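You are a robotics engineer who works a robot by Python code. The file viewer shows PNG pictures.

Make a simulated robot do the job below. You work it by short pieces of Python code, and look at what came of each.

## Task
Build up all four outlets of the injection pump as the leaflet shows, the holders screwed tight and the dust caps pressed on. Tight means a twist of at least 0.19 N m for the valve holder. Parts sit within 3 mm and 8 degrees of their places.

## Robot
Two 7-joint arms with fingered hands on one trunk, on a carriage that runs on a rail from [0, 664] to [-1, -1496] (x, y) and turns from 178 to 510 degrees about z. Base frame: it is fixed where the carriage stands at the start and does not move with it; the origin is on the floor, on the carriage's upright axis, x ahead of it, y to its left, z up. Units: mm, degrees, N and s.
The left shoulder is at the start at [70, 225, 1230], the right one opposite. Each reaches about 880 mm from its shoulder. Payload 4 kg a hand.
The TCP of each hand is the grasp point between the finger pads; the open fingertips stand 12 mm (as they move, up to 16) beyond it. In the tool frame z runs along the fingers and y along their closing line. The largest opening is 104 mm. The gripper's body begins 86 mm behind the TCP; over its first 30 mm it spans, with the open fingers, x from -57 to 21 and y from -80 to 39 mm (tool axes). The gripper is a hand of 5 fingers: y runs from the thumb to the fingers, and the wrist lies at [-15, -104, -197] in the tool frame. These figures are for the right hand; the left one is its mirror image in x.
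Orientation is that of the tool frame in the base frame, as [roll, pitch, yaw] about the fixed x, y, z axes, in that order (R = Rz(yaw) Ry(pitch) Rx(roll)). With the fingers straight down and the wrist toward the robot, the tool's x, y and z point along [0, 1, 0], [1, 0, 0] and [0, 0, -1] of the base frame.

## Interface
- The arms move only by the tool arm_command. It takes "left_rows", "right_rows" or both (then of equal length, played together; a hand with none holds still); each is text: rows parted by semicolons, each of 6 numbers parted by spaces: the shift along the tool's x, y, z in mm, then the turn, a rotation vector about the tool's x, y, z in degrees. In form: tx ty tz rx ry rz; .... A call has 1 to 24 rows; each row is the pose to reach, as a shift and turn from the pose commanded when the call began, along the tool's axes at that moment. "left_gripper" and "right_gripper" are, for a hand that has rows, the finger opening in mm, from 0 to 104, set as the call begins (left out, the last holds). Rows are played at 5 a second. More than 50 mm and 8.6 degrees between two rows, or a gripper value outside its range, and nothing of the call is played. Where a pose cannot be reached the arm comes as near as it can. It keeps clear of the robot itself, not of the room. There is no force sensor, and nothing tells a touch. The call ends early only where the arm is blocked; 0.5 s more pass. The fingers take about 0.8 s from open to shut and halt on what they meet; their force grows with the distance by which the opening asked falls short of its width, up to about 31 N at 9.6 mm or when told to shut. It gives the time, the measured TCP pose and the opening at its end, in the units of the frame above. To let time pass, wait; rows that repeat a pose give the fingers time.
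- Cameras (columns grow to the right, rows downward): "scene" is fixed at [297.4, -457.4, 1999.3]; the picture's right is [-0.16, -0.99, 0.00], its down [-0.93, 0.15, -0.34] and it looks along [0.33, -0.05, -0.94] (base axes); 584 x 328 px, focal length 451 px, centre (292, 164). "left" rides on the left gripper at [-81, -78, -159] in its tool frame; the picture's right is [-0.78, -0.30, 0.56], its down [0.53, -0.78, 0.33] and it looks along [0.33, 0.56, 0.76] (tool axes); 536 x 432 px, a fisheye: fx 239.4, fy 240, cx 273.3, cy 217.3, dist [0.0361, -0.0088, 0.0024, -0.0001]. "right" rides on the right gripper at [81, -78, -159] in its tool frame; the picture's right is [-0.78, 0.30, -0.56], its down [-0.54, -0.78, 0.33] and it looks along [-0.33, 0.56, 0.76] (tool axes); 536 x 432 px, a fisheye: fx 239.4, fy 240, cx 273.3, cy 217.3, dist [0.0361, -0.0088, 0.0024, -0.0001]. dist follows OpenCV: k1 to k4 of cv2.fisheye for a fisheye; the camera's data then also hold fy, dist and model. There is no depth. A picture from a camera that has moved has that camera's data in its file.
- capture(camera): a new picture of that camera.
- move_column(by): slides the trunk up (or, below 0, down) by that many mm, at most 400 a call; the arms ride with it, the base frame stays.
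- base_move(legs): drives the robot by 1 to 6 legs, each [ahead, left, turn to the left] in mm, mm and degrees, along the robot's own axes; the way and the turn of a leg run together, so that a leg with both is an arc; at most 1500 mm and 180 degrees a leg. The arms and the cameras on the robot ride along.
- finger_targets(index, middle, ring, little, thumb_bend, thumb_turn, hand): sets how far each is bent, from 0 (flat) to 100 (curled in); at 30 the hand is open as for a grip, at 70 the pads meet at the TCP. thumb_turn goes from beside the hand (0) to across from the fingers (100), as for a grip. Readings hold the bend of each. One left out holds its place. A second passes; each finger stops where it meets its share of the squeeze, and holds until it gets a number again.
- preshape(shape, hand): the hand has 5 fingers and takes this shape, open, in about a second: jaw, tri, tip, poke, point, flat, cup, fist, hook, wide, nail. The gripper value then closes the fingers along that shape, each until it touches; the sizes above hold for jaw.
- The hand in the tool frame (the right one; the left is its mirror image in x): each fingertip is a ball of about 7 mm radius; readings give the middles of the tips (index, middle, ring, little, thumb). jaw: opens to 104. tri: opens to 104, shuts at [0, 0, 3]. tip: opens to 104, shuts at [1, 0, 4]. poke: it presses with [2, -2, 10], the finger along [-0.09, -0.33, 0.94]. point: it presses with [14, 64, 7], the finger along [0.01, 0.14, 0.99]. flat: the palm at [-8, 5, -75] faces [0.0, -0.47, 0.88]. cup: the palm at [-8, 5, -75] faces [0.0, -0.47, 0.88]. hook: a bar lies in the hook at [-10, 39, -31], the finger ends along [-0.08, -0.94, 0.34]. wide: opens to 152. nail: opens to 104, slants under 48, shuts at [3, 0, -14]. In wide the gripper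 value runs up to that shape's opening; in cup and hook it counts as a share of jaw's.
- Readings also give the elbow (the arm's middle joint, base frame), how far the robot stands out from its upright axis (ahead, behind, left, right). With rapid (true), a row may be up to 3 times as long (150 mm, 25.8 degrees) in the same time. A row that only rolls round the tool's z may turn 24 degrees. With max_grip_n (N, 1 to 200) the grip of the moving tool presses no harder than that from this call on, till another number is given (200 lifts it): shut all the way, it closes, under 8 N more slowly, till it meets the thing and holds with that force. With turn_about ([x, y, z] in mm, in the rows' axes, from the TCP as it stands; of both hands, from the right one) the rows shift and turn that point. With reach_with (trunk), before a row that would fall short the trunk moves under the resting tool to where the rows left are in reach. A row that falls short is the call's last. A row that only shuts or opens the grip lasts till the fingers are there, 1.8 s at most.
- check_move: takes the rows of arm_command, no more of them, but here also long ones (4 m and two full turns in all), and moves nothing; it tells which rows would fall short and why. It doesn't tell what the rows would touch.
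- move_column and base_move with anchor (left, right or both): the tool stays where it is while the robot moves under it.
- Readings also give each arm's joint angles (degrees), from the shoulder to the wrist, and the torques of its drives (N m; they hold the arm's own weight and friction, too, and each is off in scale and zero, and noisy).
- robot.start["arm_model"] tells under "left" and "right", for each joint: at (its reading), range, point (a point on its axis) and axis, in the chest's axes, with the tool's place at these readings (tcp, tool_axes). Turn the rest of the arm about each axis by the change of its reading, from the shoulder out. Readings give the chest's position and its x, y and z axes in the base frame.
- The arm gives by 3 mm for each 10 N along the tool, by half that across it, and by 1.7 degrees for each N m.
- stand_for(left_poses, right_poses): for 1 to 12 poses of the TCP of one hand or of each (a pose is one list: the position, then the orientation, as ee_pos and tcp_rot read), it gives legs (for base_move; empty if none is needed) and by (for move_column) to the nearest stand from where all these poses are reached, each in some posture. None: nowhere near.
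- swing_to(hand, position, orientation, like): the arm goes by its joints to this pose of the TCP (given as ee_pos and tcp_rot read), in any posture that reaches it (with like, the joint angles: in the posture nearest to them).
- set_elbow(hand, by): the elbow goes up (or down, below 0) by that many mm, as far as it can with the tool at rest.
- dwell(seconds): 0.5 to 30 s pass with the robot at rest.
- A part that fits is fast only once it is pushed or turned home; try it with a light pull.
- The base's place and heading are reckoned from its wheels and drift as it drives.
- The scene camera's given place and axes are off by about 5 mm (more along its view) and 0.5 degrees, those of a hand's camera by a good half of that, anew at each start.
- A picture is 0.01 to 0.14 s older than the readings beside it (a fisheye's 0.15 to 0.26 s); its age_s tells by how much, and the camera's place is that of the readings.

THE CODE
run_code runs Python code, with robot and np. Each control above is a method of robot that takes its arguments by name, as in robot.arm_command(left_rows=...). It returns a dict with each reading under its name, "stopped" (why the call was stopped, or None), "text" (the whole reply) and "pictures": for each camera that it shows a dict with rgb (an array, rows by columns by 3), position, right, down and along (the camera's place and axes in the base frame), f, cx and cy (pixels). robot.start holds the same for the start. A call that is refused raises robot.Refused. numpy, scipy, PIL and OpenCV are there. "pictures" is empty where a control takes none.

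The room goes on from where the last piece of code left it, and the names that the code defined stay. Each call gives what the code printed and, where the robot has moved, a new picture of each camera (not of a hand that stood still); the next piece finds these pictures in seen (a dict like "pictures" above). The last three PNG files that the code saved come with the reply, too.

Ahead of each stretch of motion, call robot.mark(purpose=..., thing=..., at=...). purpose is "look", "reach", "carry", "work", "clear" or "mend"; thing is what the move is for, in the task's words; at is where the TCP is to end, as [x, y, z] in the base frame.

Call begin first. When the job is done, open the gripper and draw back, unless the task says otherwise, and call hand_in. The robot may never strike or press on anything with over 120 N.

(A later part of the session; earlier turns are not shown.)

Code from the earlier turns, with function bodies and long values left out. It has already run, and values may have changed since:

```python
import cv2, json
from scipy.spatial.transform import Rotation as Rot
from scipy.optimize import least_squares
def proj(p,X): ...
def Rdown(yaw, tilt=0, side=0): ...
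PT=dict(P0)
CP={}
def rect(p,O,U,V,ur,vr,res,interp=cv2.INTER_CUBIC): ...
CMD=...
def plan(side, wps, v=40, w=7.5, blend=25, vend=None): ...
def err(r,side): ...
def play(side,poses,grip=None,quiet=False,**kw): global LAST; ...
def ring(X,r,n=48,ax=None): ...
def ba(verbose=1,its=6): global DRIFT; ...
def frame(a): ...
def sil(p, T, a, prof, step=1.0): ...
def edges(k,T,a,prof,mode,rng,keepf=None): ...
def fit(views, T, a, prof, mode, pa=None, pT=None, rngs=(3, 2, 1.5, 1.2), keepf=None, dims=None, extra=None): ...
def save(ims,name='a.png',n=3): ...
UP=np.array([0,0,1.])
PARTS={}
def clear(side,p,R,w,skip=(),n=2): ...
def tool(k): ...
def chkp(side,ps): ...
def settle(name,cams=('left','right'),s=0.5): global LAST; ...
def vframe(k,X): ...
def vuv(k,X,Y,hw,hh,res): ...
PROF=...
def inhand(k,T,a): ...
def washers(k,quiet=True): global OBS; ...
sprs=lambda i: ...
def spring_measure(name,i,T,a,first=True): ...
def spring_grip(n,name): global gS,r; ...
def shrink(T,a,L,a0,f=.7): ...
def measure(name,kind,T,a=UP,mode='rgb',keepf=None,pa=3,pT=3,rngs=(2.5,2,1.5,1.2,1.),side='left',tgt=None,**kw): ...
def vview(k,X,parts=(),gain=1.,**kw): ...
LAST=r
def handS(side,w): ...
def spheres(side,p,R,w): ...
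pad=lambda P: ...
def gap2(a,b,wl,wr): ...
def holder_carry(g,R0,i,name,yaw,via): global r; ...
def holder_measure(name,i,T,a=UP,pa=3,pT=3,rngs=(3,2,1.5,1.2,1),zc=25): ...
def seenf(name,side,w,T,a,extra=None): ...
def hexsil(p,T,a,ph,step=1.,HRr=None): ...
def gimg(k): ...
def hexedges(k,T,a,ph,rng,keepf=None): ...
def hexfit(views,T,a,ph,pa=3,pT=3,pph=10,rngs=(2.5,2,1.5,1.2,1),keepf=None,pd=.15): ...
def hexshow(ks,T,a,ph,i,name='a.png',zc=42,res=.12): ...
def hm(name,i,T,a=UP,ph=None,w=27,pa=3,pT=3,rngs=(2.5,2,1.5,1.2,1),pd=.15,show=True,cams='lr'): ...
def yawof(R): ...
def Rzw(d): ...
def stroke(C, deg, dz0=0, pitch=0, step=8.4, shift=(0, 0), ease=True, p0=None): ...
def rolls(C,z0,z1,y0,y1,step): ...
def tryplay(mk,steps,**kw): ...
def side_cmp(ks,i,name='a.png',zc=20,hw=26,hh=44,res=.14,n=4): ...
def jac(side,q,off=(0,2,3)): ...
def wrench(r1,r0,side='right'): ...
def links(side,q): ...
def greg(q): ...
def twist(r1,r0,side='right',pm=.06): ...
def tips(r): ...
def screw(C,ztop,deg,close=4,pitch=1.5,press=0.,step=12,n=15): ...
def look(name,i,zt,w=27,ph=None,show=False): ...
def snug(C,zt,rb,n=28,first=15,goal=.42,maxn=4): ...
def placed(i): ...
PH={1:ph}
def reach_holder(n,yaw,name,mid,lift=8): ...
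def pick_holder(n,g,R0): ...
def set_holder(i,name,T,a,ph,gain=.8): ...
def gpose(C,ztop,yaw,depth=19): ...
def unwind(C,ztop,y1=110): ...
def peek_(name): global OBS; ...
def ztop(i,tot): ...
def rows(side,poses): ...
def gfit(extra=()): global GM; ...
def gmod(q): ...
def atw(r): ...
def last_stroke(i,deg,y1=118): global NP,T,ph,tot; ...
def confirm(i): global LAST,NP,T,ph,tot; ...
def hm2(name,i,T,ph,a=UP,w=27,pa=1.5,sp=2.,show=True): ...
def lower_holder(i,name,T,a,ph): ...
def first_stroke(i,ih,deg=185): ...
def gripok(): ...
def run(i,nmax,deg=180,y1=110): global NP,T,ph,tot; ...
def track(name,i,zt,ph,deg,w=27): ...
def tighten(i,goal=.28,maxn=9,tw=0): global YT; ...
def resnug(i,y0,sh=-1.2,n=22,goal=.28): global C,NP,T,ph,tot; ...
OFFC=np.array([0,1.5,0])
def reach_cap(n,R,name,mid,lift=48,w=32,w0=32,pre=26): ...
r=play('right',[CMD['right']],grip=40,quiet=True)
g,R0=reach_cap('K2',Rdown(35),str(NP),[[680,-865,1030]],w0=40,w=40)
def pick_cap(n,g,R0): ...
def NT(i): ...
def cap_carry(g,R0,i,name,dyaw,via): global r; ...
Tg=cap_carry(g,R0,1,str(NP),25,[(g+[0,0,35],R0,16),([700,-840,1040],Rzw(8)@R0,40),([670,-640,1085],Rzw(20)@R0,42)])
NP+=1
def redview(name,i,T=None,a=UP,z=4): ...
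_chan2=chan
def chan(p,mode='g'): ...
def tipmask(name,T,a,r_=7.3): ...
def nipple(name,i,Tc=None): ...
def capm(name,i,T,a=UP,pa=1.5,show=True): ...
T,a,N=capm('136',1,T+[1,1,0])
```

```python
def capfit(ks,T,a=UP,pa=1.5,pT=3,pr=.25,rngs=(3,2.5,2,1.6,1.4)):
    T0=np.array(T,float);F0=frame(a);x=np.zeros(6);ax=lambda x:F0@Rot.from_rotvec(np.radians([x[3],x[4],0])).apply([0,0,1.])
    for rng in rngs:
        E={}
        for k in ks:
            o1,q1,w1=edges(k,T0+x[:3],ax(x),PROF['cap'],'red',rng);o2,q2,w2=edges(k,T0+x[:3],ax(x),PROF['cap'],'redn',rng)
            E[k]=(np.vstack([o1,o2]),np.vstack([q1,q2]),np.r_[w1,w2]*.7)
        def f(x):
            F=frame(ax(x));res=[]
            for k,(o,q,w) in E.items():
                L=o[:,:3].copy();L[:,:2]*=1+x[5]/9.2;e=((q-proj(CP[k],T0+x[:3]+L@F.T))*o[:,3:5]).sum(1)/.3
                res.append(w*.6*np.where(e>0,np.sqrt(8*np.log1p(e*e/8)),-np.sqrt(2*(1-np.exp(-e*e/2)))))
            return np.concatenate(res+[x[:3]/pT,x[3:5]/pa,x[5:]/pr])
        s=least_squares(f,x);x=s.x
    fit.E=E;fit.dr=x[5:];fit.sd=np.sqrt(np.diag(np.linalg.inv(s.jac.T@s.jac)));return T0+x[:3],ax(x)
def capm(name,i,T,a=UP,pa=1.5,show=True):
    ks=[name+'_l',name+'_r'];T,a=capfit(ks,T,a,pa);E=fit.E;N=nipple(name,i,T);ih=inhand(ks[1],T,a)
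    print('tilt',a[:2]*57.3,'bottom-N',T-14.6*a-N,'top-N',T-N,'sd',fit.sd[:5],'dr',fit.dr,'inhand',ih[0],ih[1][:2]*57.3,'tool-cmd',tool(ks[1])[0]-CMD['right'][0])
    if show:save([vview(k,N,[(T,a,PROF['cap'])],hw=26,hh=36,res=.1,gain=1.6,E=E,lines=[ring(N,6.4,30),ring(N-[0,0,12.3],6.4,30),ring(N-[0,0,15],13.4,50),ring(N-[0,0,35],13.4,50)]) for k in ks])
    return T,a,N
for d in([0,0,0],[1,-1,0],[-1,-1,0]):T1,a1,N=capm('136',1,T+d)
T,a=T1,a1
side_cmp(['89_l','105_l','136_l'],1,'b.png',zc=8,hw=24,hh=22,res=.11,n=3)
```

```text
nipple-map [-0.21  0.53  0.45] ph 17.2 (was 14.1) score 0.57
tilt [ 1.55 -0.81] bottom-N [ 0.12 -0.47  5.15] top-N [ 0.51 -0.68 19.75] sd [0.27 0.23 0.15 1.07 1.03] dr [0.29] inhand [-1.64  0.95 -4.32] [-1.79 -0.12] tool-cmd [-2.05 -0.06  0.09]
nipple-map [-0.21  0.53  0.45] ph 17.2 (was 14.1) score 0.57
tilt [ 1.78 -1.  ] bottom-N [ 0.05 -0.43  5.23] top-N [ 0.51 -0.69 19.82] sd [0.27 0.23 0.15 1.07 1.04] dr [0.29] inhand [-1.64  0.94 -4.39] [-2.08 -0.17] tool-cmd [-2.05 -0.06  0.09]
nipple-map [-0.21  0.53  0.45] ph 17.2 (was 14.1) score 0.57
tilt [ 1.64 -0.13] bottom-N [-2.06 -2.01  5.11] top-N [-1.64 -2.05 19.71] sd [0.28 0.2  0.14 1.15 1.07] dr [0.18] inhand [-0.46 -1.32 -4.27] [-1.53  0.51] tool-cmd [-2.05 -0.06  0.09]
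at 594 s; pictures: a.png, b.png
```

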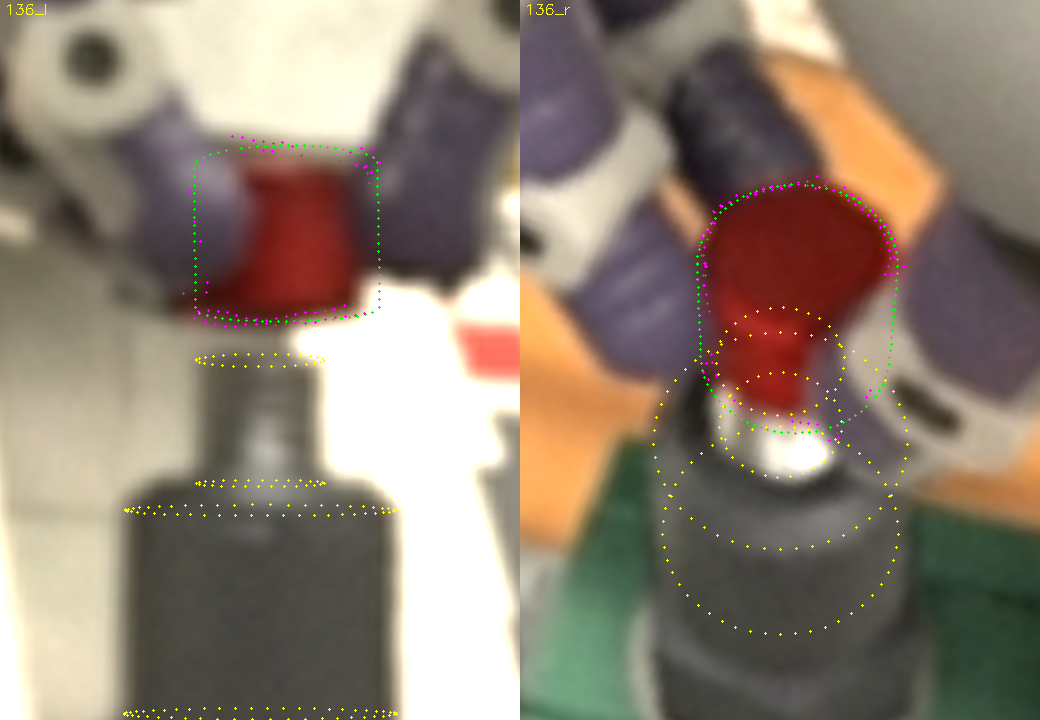

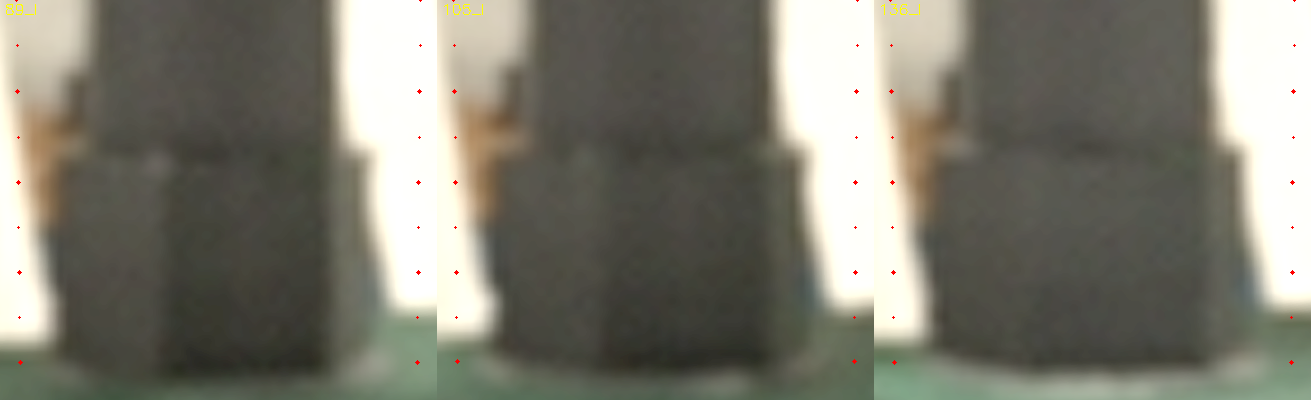

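```python
def cap_down(i,name,e,gap,depth=4):
    p,R=CMD['right'];d=np.array([-e[0],-e[1],0]);robot.mark(purpose='carry',thing='dust cap',at=list(p+d-[0,0,gap+depth]))
    r=play('right',[(p+d+[0,0,z-gap],R) for z in(gap-1.2,2,.3,-1.5,-depth)]);atw(r);print(tips(r));settle(name);washers(name+'_l');washers(name+'_r');ba(0)
    return capm(name,i,N+[0,0,14.6-depth/2])
T,a,N=cap_down(1,str(NP),(.3,-1.1),4.8);NP+=1
```

```text
t 595.8 right cmd [ 629.81 -528.31 1051.42] err [-2.21 -1.09  0.78] [-0.09  0.05 -0.  ] w 11.1 chest z 1239.4
F tool [-0.1 -0.4  0.2] M [0.01 0.  ] cw twist -0.06 +- 0.05 d [-0.11  0.27 -0.25  0.   -0.02 -0.1  -0.06] res [-0.04 -0.12  0.06  0.   -0.02 -0.01  0.  ]
[[8.4, 9.2, 4.2], [-8.5, 12.4, 3.9], [0.0, -14.4, 3.8]]
nipple-map [-0.25  0.51  0.3 ] ph 17.2 (was 14.1) score 0.56
tilt [0.49 0.14] bottom-N [-1.18 -1.22 -4.53] top-N [-1.05 -1.18 10.07] sd [0.2  0.16 0.16 1.   1.09] dr [-0.13] inhand [-1.23 -1.68 -4.17] [-0.38  0.2 ] tool-cmd [-1.68  0.37 -0.77]
at 596 s; pictures: scene, right, a.png
```

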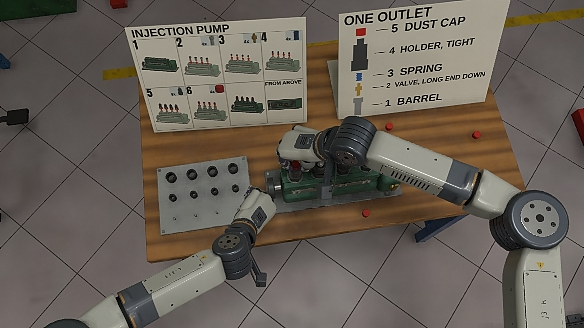

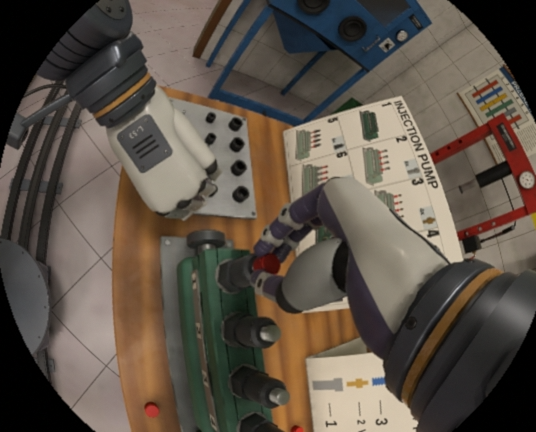

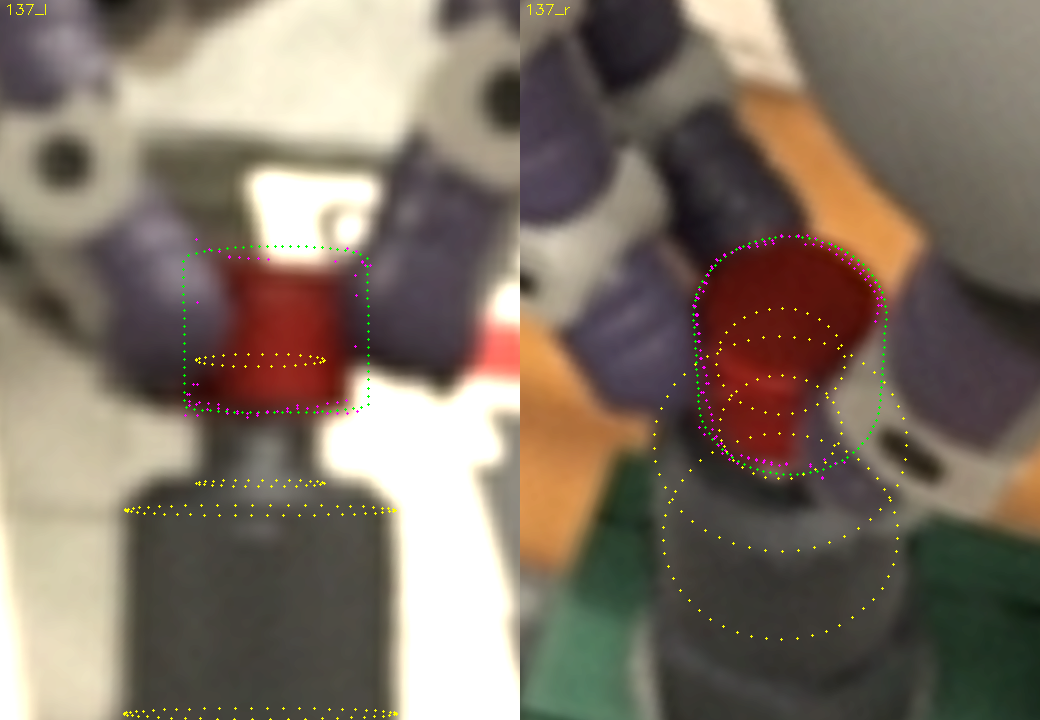

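```python
p,R=CMD['right'];robot.mark(purpose='work',thing='dust cap',at=list(p-[0,0,8]))
r=play('right',[(p-[0,0,z],R) for z in(3,6,9,11.5)]);atw(r);print(tips(r));name=str(NP);NP+=1;settle(name);washers(name+'_l');washers(name+'_r');ba(0);atw(LAST)
T,a,N=capm(name,1,N+[0,0,4])
```

```text
t 597.5 right cmd [ 629.81 -528.31 1039.92] err [-2.31 -1.39  4.68] [ 0.04 -0.14  0.1 ] w 10.3 chest z 1239.3
F tool [ 0.1 -1.5  6.6] M [ 0.03 -0.  ] cw twist -0.00 +- 0.05 d [-3.93  0.92 -3.21  0.32 -0.09 -0.93 -0.07] res [ 0.05 -0.58  0.07 -0.12 -0.02 -0.04  0.  ]
[[8.9, 9.2, 4.2], [-9.2, 12.0, 3.3], [0.7, -14.1, 3.6]]
F tool [ 0.4 -2.   6.1] M [0.02 0.01] cw twist -0.04 +- 0.05 d [-3.71  0.63 -3.03  0.31 -0.01 -1.01 -0.09] res [ 0.04 -0.29  0.05  0.04 -0.04 -0.02  0.  ]
nipple-map [-0.27 -0.02  0.21] ph 15.3 (was 14.1) score 0.58
tilt [-0.08  0.22] bottom-N [ -1.9   -0.43 -10.16] top-N [-1.92 -0.37  4.44] sd [0.2  0.17 0.2  1.07 1.25] dr [0.04] inhand [-0.5  -1.25 -5.57] [-0.08  0.25] tool-cmd [-2.15 -0.08  3.62]
at 598 s; pictures: scene, right, a.png
```

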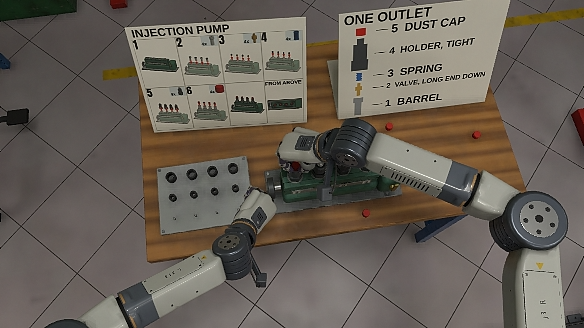

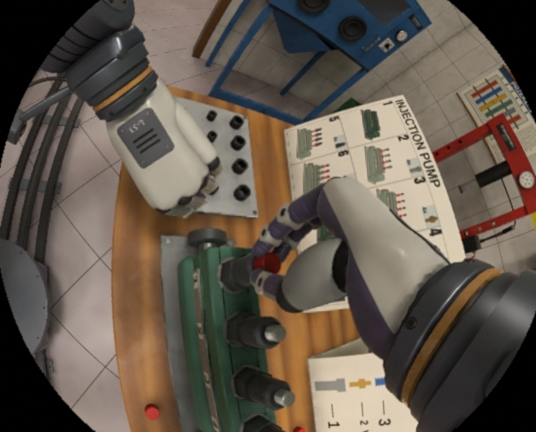

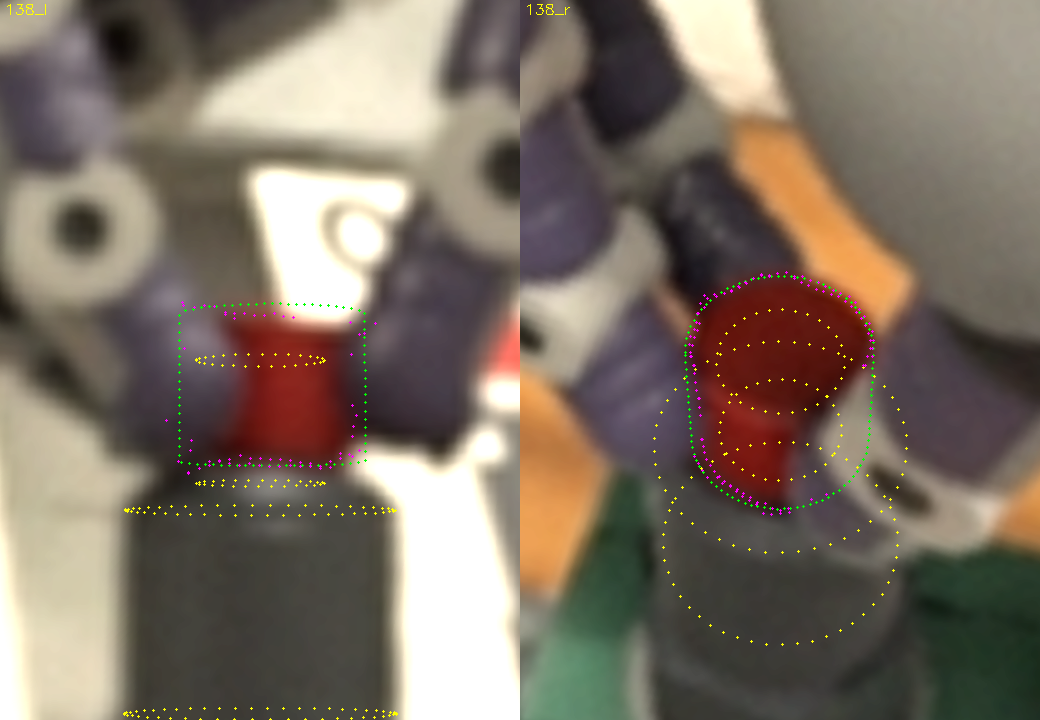

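```python
p,R=CMD['right']
r=play('right',[(p-[0,0,z],R) for z in(0,2.5,5,7)],grip=0,max_grip_n=19);atw(r);print(tips(r));name=str(NP);NP+=1;settle(name);washers(name+'_l');washers(name+'_r');ba(0);atw(LAST)
T,a,N=capm(name,1,N+[0,0,3.5],show=False)
def capcmp(ks,i,name='b.png',n=4):
    ims=[]
    for k in ks:
        X=NT(i)+[0,0,-5];d,U,V=vframe(k,X);im=rect(CP[k],X,U,V,(-18,18),(-18,22),.1).astype(float);im=np.clip((im/255)**.65*255*1.25,0,255).astype(np.uint8).copy()
        for z in range(-15,11,5):cv2.line(im,(0,int((-5-z+18)/.1)),(14,int((-5-z+18)/.1)),(0,255,255) if z else (255,0,0),1)
        cv2.putText(im,k,(24,14),0,.5,(255,255,0));ims.append(im)
    save(ims,name,n)
capcmp(['136_l','138_l',name+'_l'],1)
```

```text
t 599.0 right cmd [ 629.81 -528.31 1032.92] err [-1.91 -0.09 10.38] [ 0.28 -0.51  0.1 ] w 10.0 chest z 1239.6
F tool [-1.1 -0.4 14.3] M [0.02 0.04] cw twist -0.09 +- 0.05 d [-8.4   0.24 -6.03 -0.5  -0.42 -1.61 -0.23] res [ 0.51  0.18 -0.29  0.42 -0.06  0.03  0.01]
[[8.9, 6.8, 2.7], [-10.5, 12.4, 3.2], [-0.4, -13.7, 2.4]]
F tool [-0.8 -0.8 13.8] M [0.02 0.02] cw twist -0.04 +- 0.05 d [-7.79  0.6  -6.12 -0.22 -0.4  -1.58 -0.19] res [ 0.14 -0.11 -0.03  0.16 -0.05 -0.01  0.01]
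nipple-map [0.37 0.67 0.16] ph 19.4 (was 14.1) score 0.50
tilt [0.64 0.51] bottom-N [ -1.7   -1.22 -10.15] top-N [-1.54 -1.09  4.45] sd [0.19 0.2  0.2  1.1  1.26] dr [0.08] inhand [-1.58 -0.72 -6.07] [-0.59  1.21] tool-cmd [-2.32  0.   10.1 ]
at 600 s; pictures: scene, b.png
```

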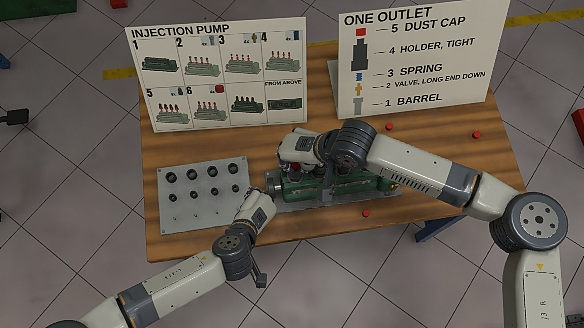

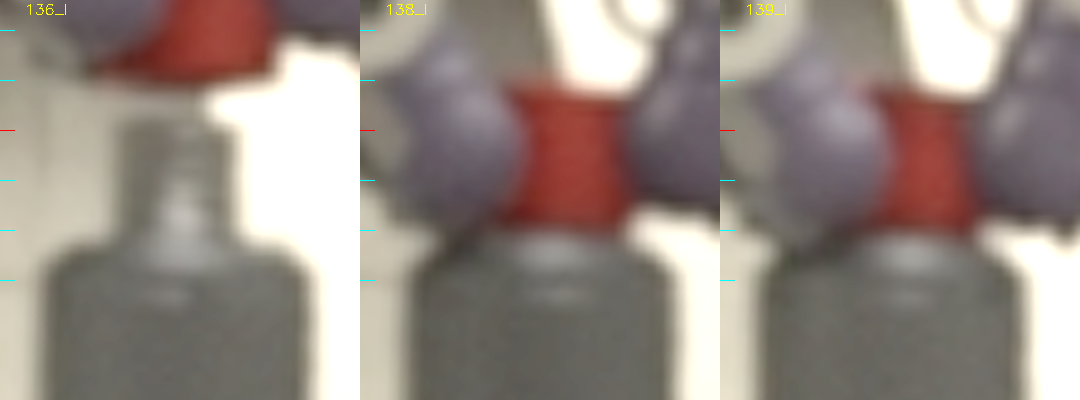

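```python
p,R=CMD['right']
r=play('right',[(p+[0,0,z],R) for z in(5,10,12.5,13.8)]);atw(r);print(tips(r));name=str(NP);NP+=1;settle(name);washers(name+'_l');washers(name+'_r');ba(0);atw(LAST)
T,a,N=capm(name,1,N+[0,0,4.5],show=False);capcmp(['138_l','139_l',name+'_l'],1)
```

```text
t 600.5 right cmd [ 629.81 -528.31 1046.72] err [-2.61  1.41 -1.62] [-0.09  0.05 -0.  ] w 9.2 chest z 1240.4
F tool [-2.1 -1.8 -1.4] M [0.02 0.02] cw twist -0.01 +- 0.05 d [ 0.75  1.83  0.15 -1.13 -0.32 -0.17 -0.08] res [ 0.18 -0.15 -0.05  0.19 -0.05 -0.01  0.01]
[[8.9, 6.8, 2.7], [-9.9, 11.9, 4.4], [-0.4, -13.7, 2.4]]
F tool [-1.8 -2.1 -1.7] M [ 0.   -0.01] cw twist 0.05 +- 0.05 d [ 1.07  1.92  0.14 -0.77 -0.37 -0.19 -0.04] res [-0.02 -0.21  0.03 -0.14  0.01 -0.01 -0.  ]
nipple-map [0.1  0.33 0.04] ph 16.9 (was 14.1) score 0.53
tilt [-0.05 -0.23] bottom-N [-1.8  -0.3  -9.81] top-N [-1.81 -0.36  4.79] sd [0.21 0.2  0.16 1.06 1.08] dr [0.08] inhand [-0.94 -1.07 -4.72] [-0.11 -0.44] tool-cmd [-2.19  0.31 -2.12]
at 601 s; pictures: scene, b.png
```

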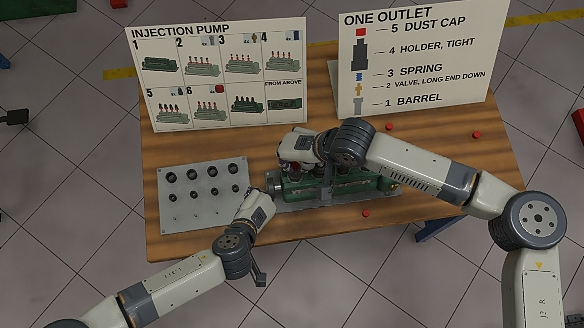

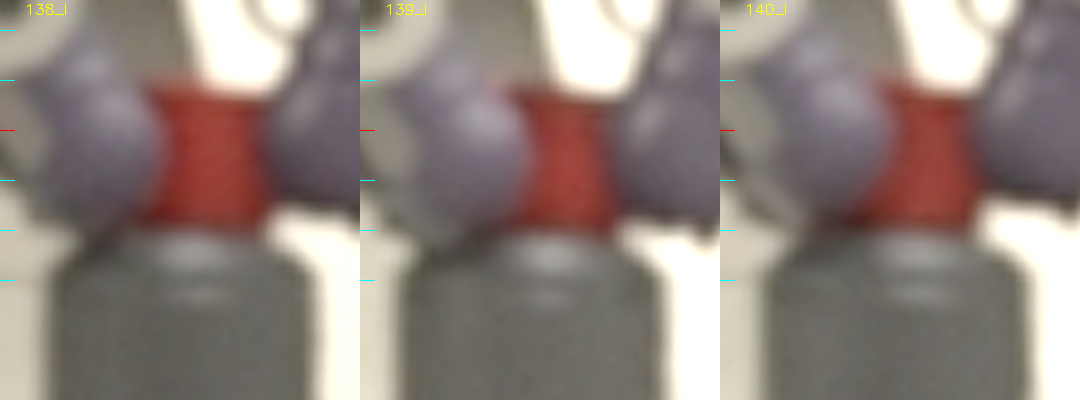

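```python
p,R=CMD['right']
r=play('right',[(p+R@[1.3,1.2,0]*s+[0,0,z],R) for s,z in((1,1),(1,2.2))]);atw(r);print(tips(r));name=str(NP);NP+=1;peek_(name)
T,a,N=capm(name,1,N+[0,0,4.5],show=False);capcmp(['139_l','140_l',name+'_l'],1)
```

```text
t 601.7 right cmd [ 629.29 -526.62 1048.92] err [-1.69 -1.58 -2.62] [-0.12  0.19  0.  ] w 8.5 chest z 1238.9
F tool [-1.1 -1.7 -6.4] M [-0.    0.02] cw twist -0.01 +- 0.05 d [ 3.51  0.81  2.45 -0.89 -0.06  0.32 -0.  ] res [ 0.09  0.37 -0.09  0.27 -0.03  0.03  0.  ]
[[8.9, 6.8, 2.7], [-9.1, 11.4, 3.1], [-0.3, -13.1, 2.4]]
nipple-map [0.27 0.13 0.19] ph 17.6 (was 14.1) score 0.55
tilt [ 0.77 -0.02] bottom-N [-0.38  1.22 -9.77] top-N [-0.18  1.21  4.83] sd [0.25 0.23 0.16 0.99 1.05] dr [0.29] inhand [-1.52  1.17 -4.42] [-0.68  0.12] tool-cmd [-1.47 -1.65 -3.81]
at 602 s; pictures: scene, b.png
```

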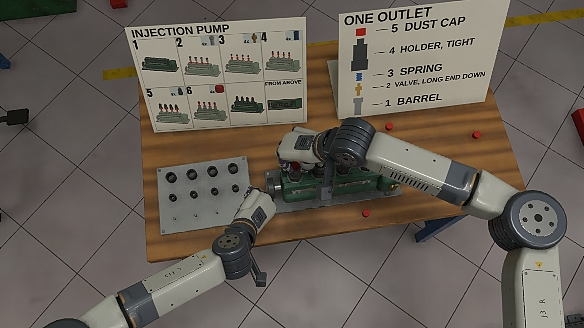

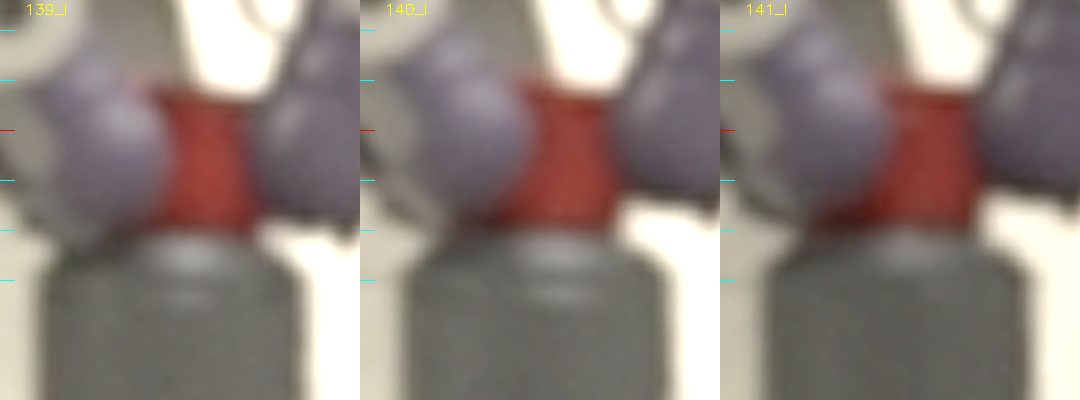

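```python
def cap_release(i,dz):
    p,R=CMD['right'];robot.mark(purpose='clear',thing='dust cap',at=list(p+[0,0,25]))
    r=play('right',[(p+[0,0,dz],R)]*2,grip=30,quiet=True);print(tips(r));assert r['right_fingertips'][4][1]<-19
    PARTS['v%d'%i]=(*PT['P%d'%i][:2],9.4,1048.8)
cap_release(1,-3.5)
g,R0=reach_cap('K1',Rdown(10),str(NP),[[690,-640,1075],[748,-800,1000]],lift=26,w0=30,w=30);NP+=1
```

```text
[[10.2, 20.9, 4.5], [-8.8, 23.1, 4.1], [0.1, -24.5, 2.6]]
15 [(2.5, 'v1'), (11.9, 'v1'), (15.3, 'v1'), (24.6, 'v2'), (31.5, 'v3'), (45.0, 'h3'), (41.8, 'h4'), (57.0, 'h4'), (50.6, 'gov'), (49.3, 'gov'), (49.2, 'gov'), (43.0, 'card2'), (33.9, 'K1'), (22.3, 'K1'), (16.9, 'K1')] 59 at grasp [(12.2, 'card2', 13), (22.6, 'gov', 23)]
every row is in reach
t 606.0 right cmd [ 762.73 -815.72  898.6 ] err [-1.73 -3.48 -0.4 ] [-0.1  -0.02  0.2 ] w 30.6 chest z 1251.3
seen-map [ 0.31 -0.26 -0.  ] [-0.17] tool-cmd [-2.03 -2.74 -0.46] e [2.34 2.48 0.46] [[9.1, 21.5, 4.0], [-9.2, 22.1, 4.3], [0.4, -23.2, 2.7]]
at 607 s; pictures: scene, right, a.png
```

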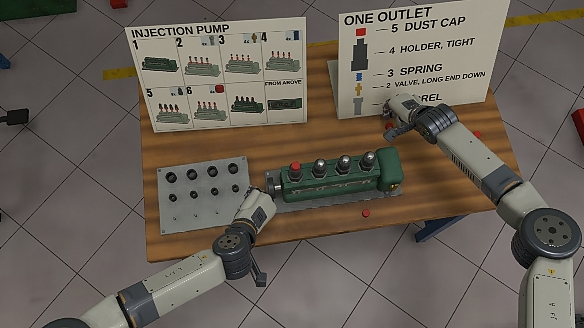

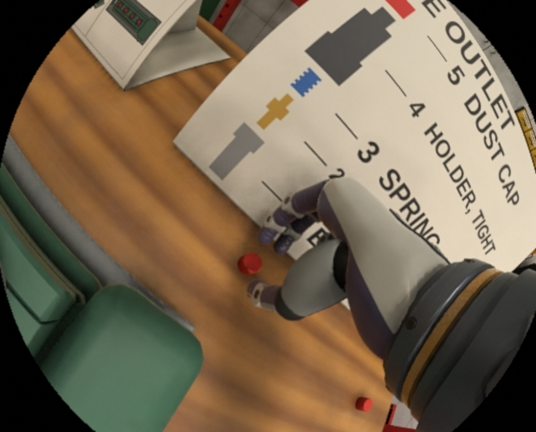

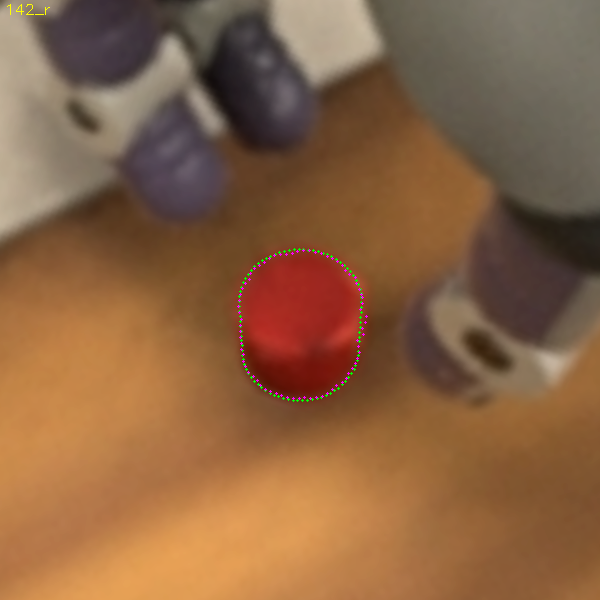

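```python
pick_cap('K1',g,R0)
Tg=cap_carry(g,R0,2,str(NP),42,[(g+[-3,0,35],R0,16),([735,-790,1030],Rzw(14)@R0,40),([668,-665,1086],Rzw(34)@R0,42)])
p,R=tool(str(NP)+'_r');T,a,N=capm(str(NP),2,p+R@[-1,.5,-3.5]);redview(str(NP),2);NP+=1
```

```text
t 607.8 right cmd [ 765.07 -813.24  872.92] err [-3.17 -1.56  1.18] [0.1  0.02 0.3 ] w 30.6 chest z 1251.3
t 609.5 right cmd [ 765.07 -813.24  872.92] err [-3.17 -1.76  1.28] [-0.2  -0.04  0.3 ] w 11.0 chest z 1251.3
[[8.7, 12.6, 3.9], [-9.6, 10.9, 4.4], [0.3, -15.3, 3.2]]
F tool [ 0.2 -0.4  0.4] M [0. 0.] cw twist -0.02 +- 0.05 d [-0.42 -0.11 -0.21  0.1   0.04 -0.11 -0.02] res [-0.03  0.03  0.03  0.03 -0.01 -0.    0.  ]
15 [(19.2, 'card2'), (28.2, 'card2'), (34.4, 'gov'), (42.5, 'gov'), (50.4, 'gov'), (60.5, 'gov'), (68.6, 'gov'), (47.1, 'h4'), (34.7, 'v4'), (36.2, 'v3'), (25.5, 'v3'), (21.7, 'v2'), (18.2, 'v2'), (11.4, 'v2'), (8.1, 'v2')] 117
every row is in reach
t 612.9 right cmd [ 629.99 -587.32 1060.28] err [-2.39 -0.38  1.32] [-0.06 -0.08 -0.1 ] w 10.0 chest z 1258.2
[[8.7, 12.6, 3.9], [-8.0, 10.0, 2.8], [1.4, -15.3, 2.8]]
nipple-map [-0.4   0.38  0.21] ph 21.0 (was 22.6) score 0.62
tilt [ 0.29 -1.22] bottom-N [-3.22  0.35  4.67] top-N [-3.15  0.03 19.27] sd [0.22 0.14 0.17 0.98 1.12] dr [-0.06] inhand [ 1.98 -0.97 -3.54] [-1.01 -0.81] tool-cmd [-1.68 -0.07  0.15]
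at 613 s; pictures: scene, right, a.png, b.png
```

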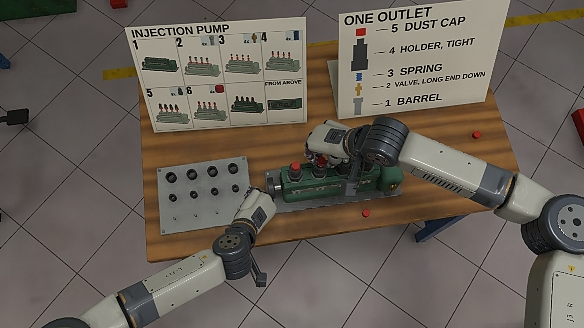

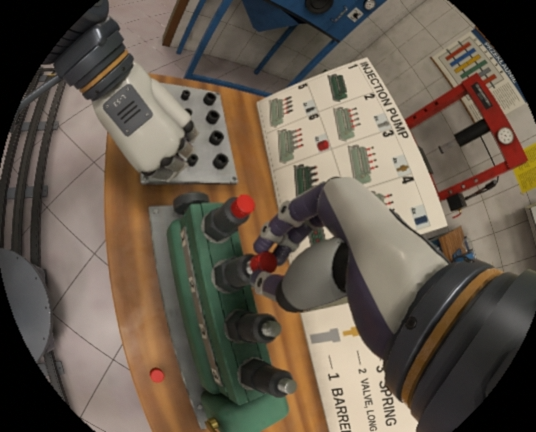

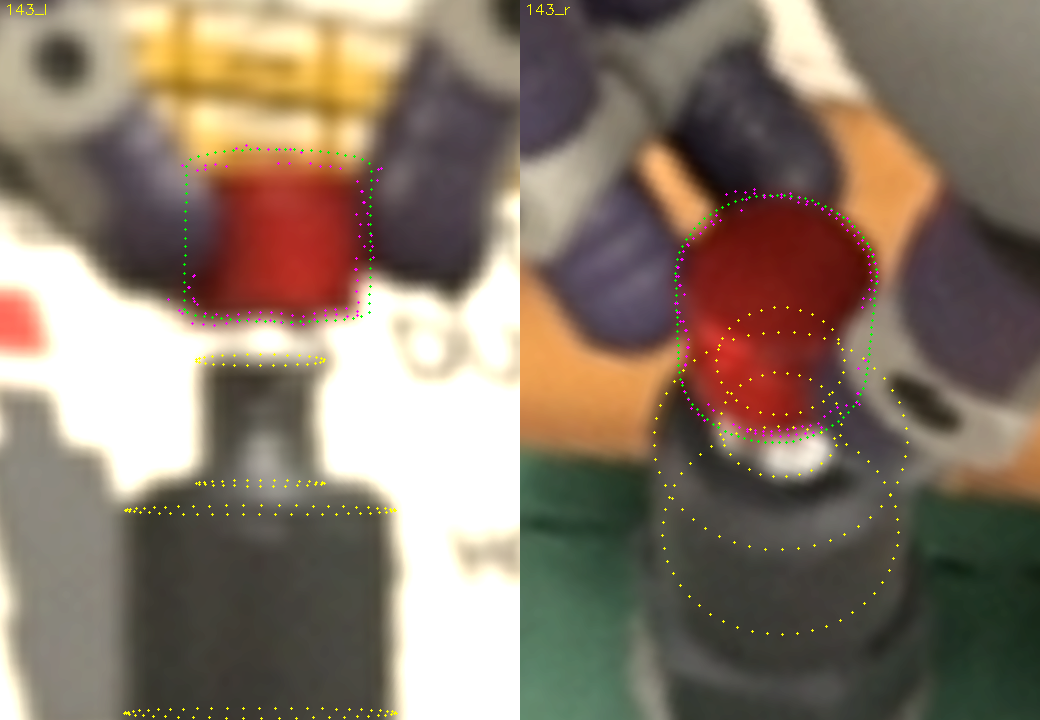

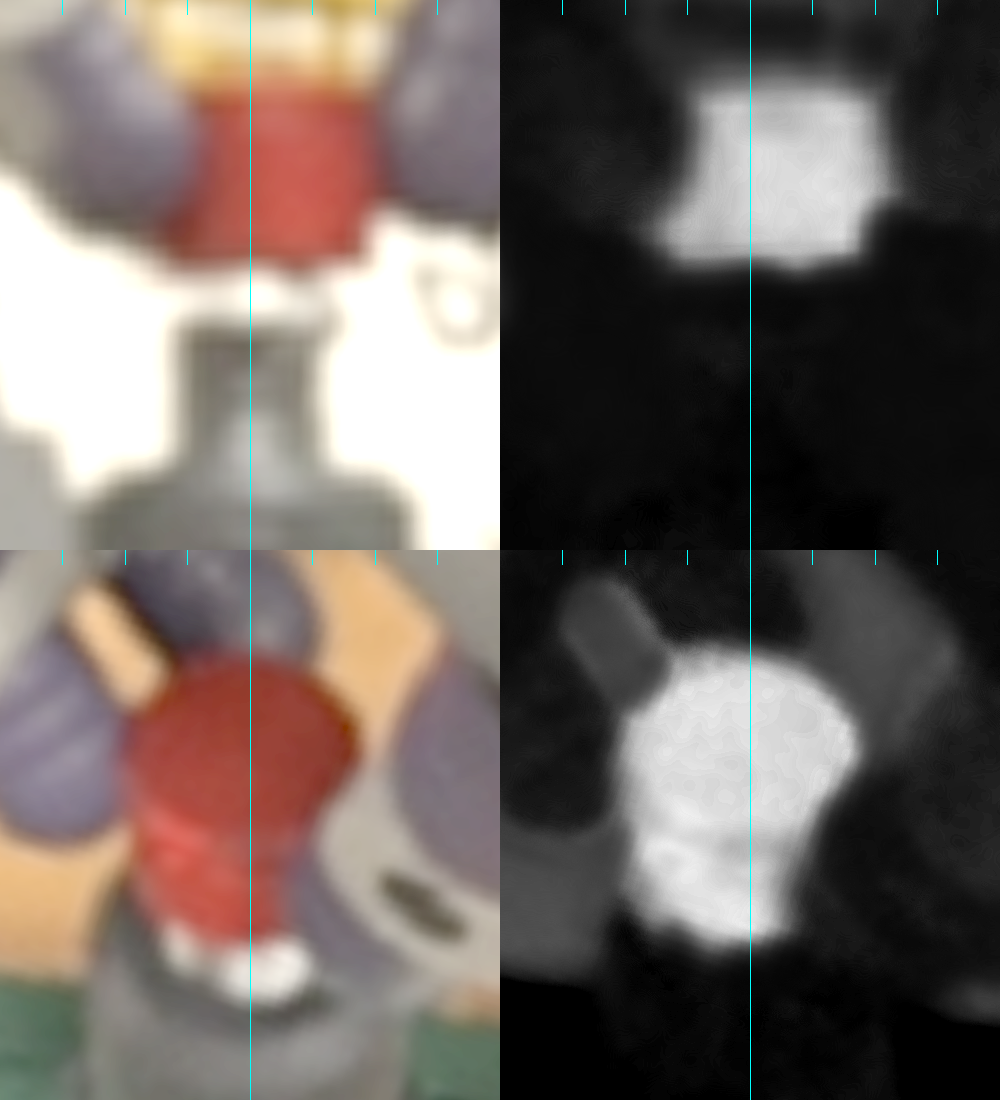

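```python
def cap_down(i,e,gap,depth=4):
    global NP
    p,R=CMD['right'];d=np.array([-e[0],-e[1],0]);robot.mark(purpose='carry',thing='dust cap',at=list(p+d-[0,0,gap+depth]));e0=err(LAST,'right')[0]
    r=play('right',[(p+d+[0,0,z-gap],R) for z in(gap-1.2,2,.3,-1.5,-depth)]);atw(r);print(tips(r));name=str(NP);NP+=1;peek_(name);de=err(r,'right')[0]-e0;print('extra error',de)
    o=capm(name,i,N+[0,0,14.6-depth+max(de[2],0)]);return o,de
(T,a,N),de=cap_down(2,(-2.6,.1),4.6)
```

```text
t 614.6 right cmd [ 632.59 -587.42 1051.68] err [-3.29 -0.68  0.52] [-0.   0.  -0.1] w 10.4 chest z 1258.1
F tool [-0.6 -0.5  0.5] M [-0.01  0.  ] cw twist 0.05 +- 0.05 d [-0.07  0.33 -0.39 -0.34 -0.12 -0.17  0.01] res [-0.15  0.18  0.06  0.04 -0.    0.01 -0.  ]
[[9.4, 10.9, 4.8], [-9.2, 9.4, 3.4], [0.1, -15.2, 2.8]]
extra error [-0.8 -0.4 -0.8]
nipple-map [-0.6   0.61  0.38] ph 21.2 (was 22.6) score 0.59
tilt [-0.66 -1.27] bottom-N [-0.19 -0.62 -3.12] top-N [-0.36 -0.95 11.47] sd [0.27 0.13 0.23 0.94 1.29] dr [0.01] inhand [ 1.46 -0.69 -2.38] [-0.28 -1.36] tool-cmd [-2.26 -0.62  2.25]
at 615 s; pictures: scene, right, a.png
```

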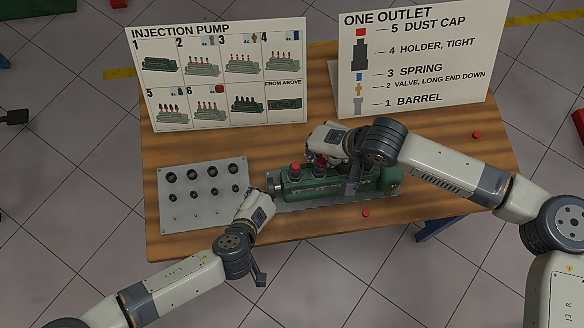

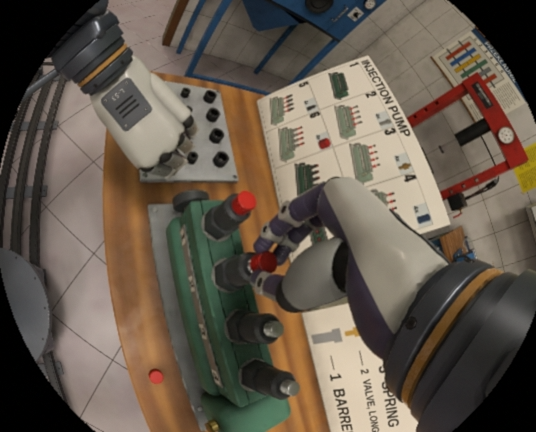

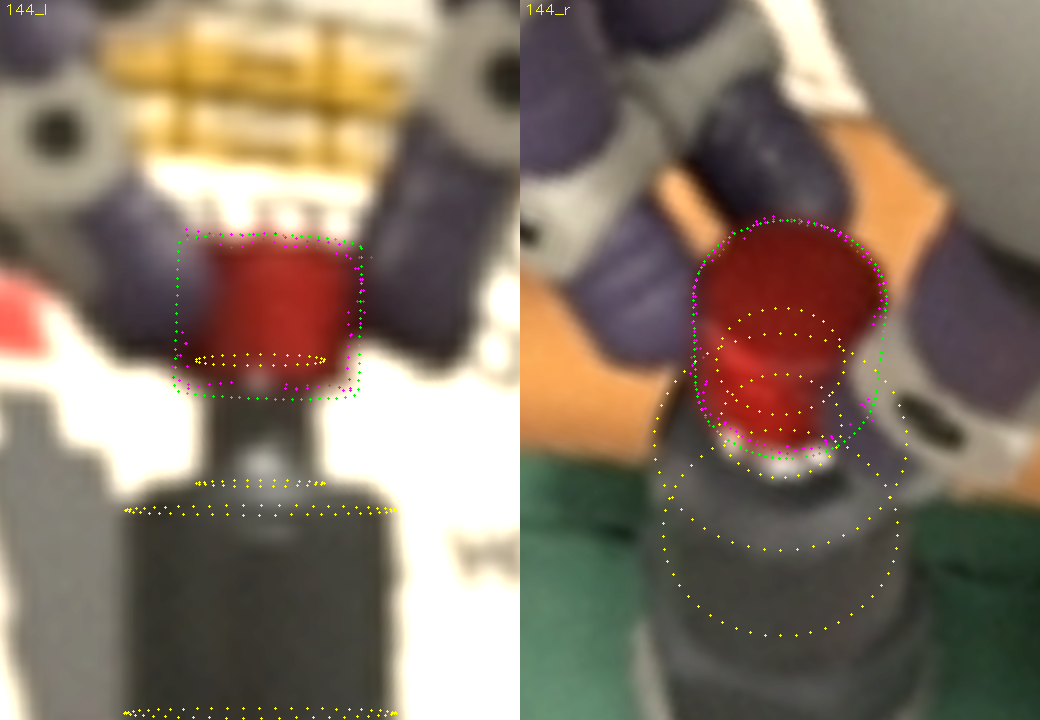

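```python
def fz(r):
    J=jac('right',r['right_joint angles']);d=np.array(r['right_joint torques'])-gmod(np.array(r['right_joint angles']));S_=np.array([.35,.4,.22,.22,.07,.07,.03])
    w=np.linalg.lstsq(np.vstack([J.T/S_[:,None],np.diag(1/np.array([20,20,20,.06,.06,2]))]),np.r_[d/S_,np.zeros(6)],rcond=None)[0];return w[:3]
def cap_press(i,dz=18.3):
    global NP
    p,R=CMD['right'];robot.mark(purpose='work',thing='dust cap',at=list(p-[0,0,6]));e0=err(LAST,'right')[0]
    r=play('right',[(p-[0,0,z],R) for z in(3,6.5,10.5,14.5,dz,dz)],grip=0,max_grip_n=17);F=fz(r);print('press',F,tips(r));k1=str(NP);NP+=1;peek_(k1)
    assert F[2]<-9
    give=err(r,'right')[0][2]-e0[2];p2=CMD['right'][0]
    r=play('right',[(p2+[0,0,z],R) for z in(5,give,give+3,give+5.3)]);F=fz(r);print('pull',F,tips(r));k2=str(NP);NP+=1;peek_(k2)
    capcmp(['139_l'][:0]+[k1+'_l',k2+'_l'],i);return F
F=cap_press(2)
```

```text
t 616.0 right cmd [ 632.59 -587.42 1033.38] err [-2.09 -0.28 10.22] [ 0.35 -0.53 -0.3 ] w 11.9 chest z 1258.6
press [ -0.34   0.09 -14.23] [[6.9, 10.5, 3.1], [-10.2, 10.3, 3.5], [-1.2, -14.9, 2.4]]
t 617.1 right cmd [ 632.59 -587.42 1048.38] err [-1.59 -0.48 -1.38] [-0.02  0.14 -0.2 ] w 10.7 chest z 1259.6
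pull [ 0.37 -1.59  4.88] [[9.5, 11.4, 3.2], [-9.9, 10.3, 2.7], [-0.1, -14.7, 3.4]]
at 617 s; pictures: scene, right, b.png
```

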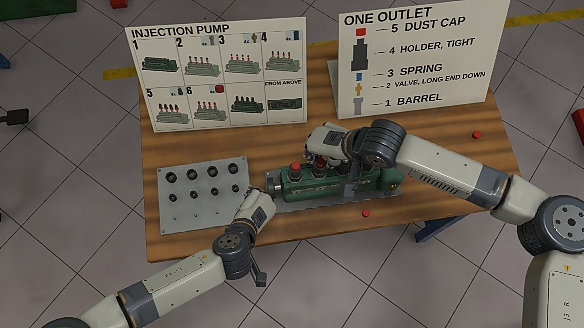

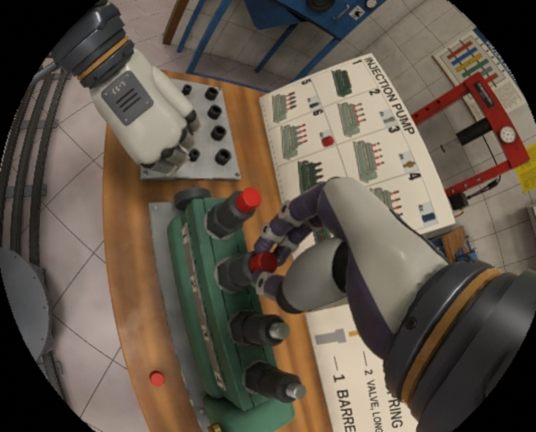

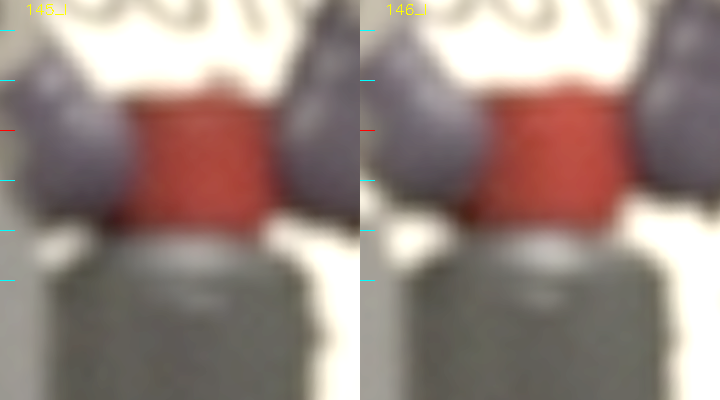

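```python
cap_release(2,-2.5)
g,R0=reach_cap('K3',Rdown(12),str(NP),[[668,-700,1080],[695,-1000,1010]],lift=26,w0=30,w=30);NP+=1
```

```text
[[8.8, 22.0, 4.1], [-9.0, 22.0, 3.8], [0.5, -22.8, 3.4]]
18 [(3.3, 'v2'), (12.3, 'v2'), (19.0, 'v3'), (29.7, 'v4'), (25.7, 'v4'), (44.0, 'v4'), (67.3, 'h4'), (73.3, 'gov'), (81.1, 'gov'), (104.9, 'gov'), (137.1, 'gov'), (140.6, 'card2'), (112.6, 'K3'), (80.1, 'K3'), (48.7, 'K3'), (34.2, 'K3'), (22.4, 'K3'), (16.9, 'K3')] 114 at grasp [(67.7, 'card2', 14), (178.1, 'gov', 42)]
every row is in reach
t 622.0 right cmd [  700.08 -1046.21   898.6 ] err [-1.38 -1.99  0.6 ] [-0.04  0.2   0.3 ] w 31.3 chest z 1260.0
seen-map [ 1.36 -1.4  -0.  ] [-0.14] tool-cmd [-2.71 -2.23  1.26] e [ 4.07  0.82 -1.26] [[8.8, 22.0, 4.1], [-9.0, 22.0, 3.8], [0.5, -22.8, 3.4]]
at 623 s; pictures: scene, right, a.png
```

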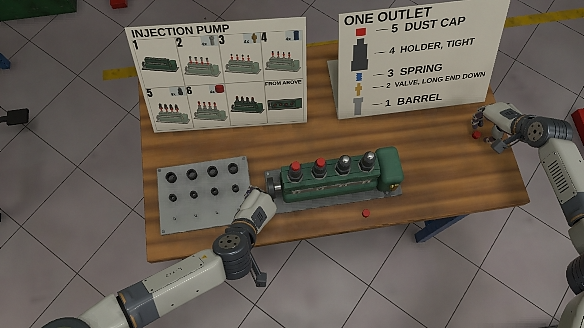

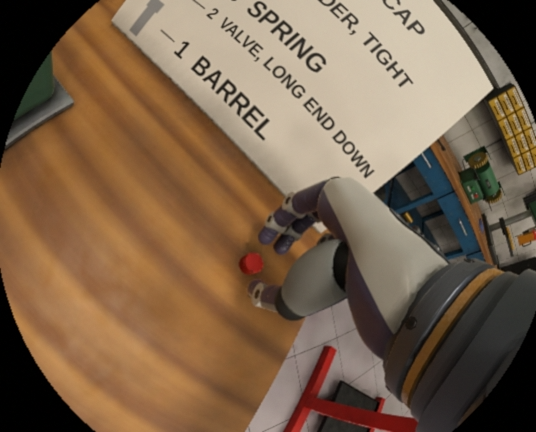

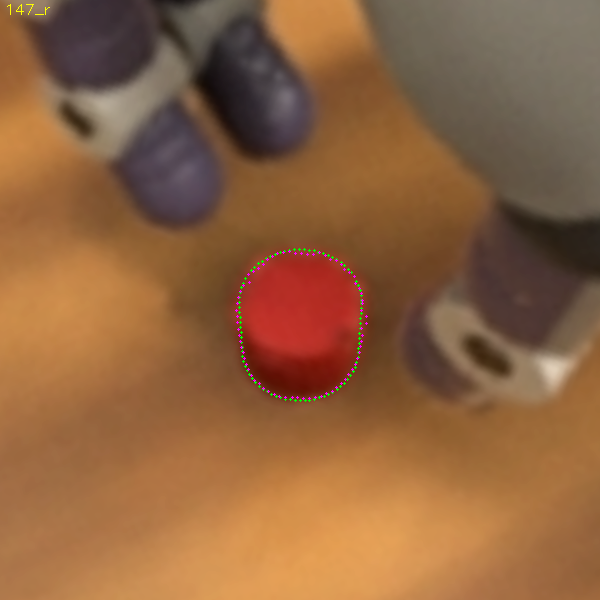

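```python
pick_cap('K3',g,R0)
Tg=cap_carry(g+0,R0,3,str(NP),34,[(g+[0,0,35],R0,16),([690,-960,1030],Rzw(10)@R0,42),([655,-740,1090],Rzw(28)@R0,42)])
p,R=tool(str(NP)+'_r');T,a,N=capm(str(NP),3,p+R@[0,0,-3.5]);redview(str(NP),3);NP+=1
```

```text
t 623.8 right cmd [  704.15 -1045.39   871.72] err [-3.15 -1.91  0.98] [0.03 0.31 0.3 ] w 31.3 chest z 1260.0
t 625.5 right cmd [  704.15 -1045.39   871.72] err [-1.45 -2.71  1.08] [-0.04  0.2   0.3 ] w 13.0 chest z 1260.0
[[8.0, 14.8, 3.2], [-9.7, 12.1, 3.8], [-0.2, -13.6, 2.3]]
F tool [0.2 0.4 0.2] M [ 0.03 -0.  ] cw twist -0.05 +- 0.05 d [-0.29 -0.66  0.38 -0.22  0.14 -0.01 -0.02] res [ 0.32  0.29 -0.32  0.42 -0.07  0.02  0.01]
18 [(71.0, 'card2'), (75.6, 'card2'), (84.1, 'card2'), (104.3, 'card2'), (124.5, 'card2'), (144.6, 'card2'), (142.1, 'gov'), (112.6, 'gov'), (92.0, 'gov'), (86.3, 'gov'), (68.4, 'h4'), (44.9, 'v4'), (34.9, 'v4'), (26.1, 'v4'), (21.5, 'v3'), (18.1, 'v3'), (11.4, 'v3'), (8.2, 'v3')] 171
every row is in reach
t 629.6 right cmd [ 629.87 -645.17 1060.31] err [ 0.63  0.07 -0.71] [-0.14  0.14  0.1 ] w 12.8 chest z 1256.2
[[8.0, 13.6, 2.9], [-9.7, 12.1, 3.8], [-0.8, -12.9, 3.0]]
nipple-map [-0.55  0.43  0.42] ph 27.8 (was 26.6) score 0.56
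tilt [-0.82  2.46] bottom-N [-0.84  0.91  3.96] top-N [-1.05  1.53 18.54] sd [0.21 0.12 0.16 0.9  1.02] dr [0.07] inhand [ 2.22  0.83 -3.75] [2.17 1.01] tool-cmd [-0.74 -0.32 -0.58]
at 630 s; pictures: scene, right, a.png, b.png
```

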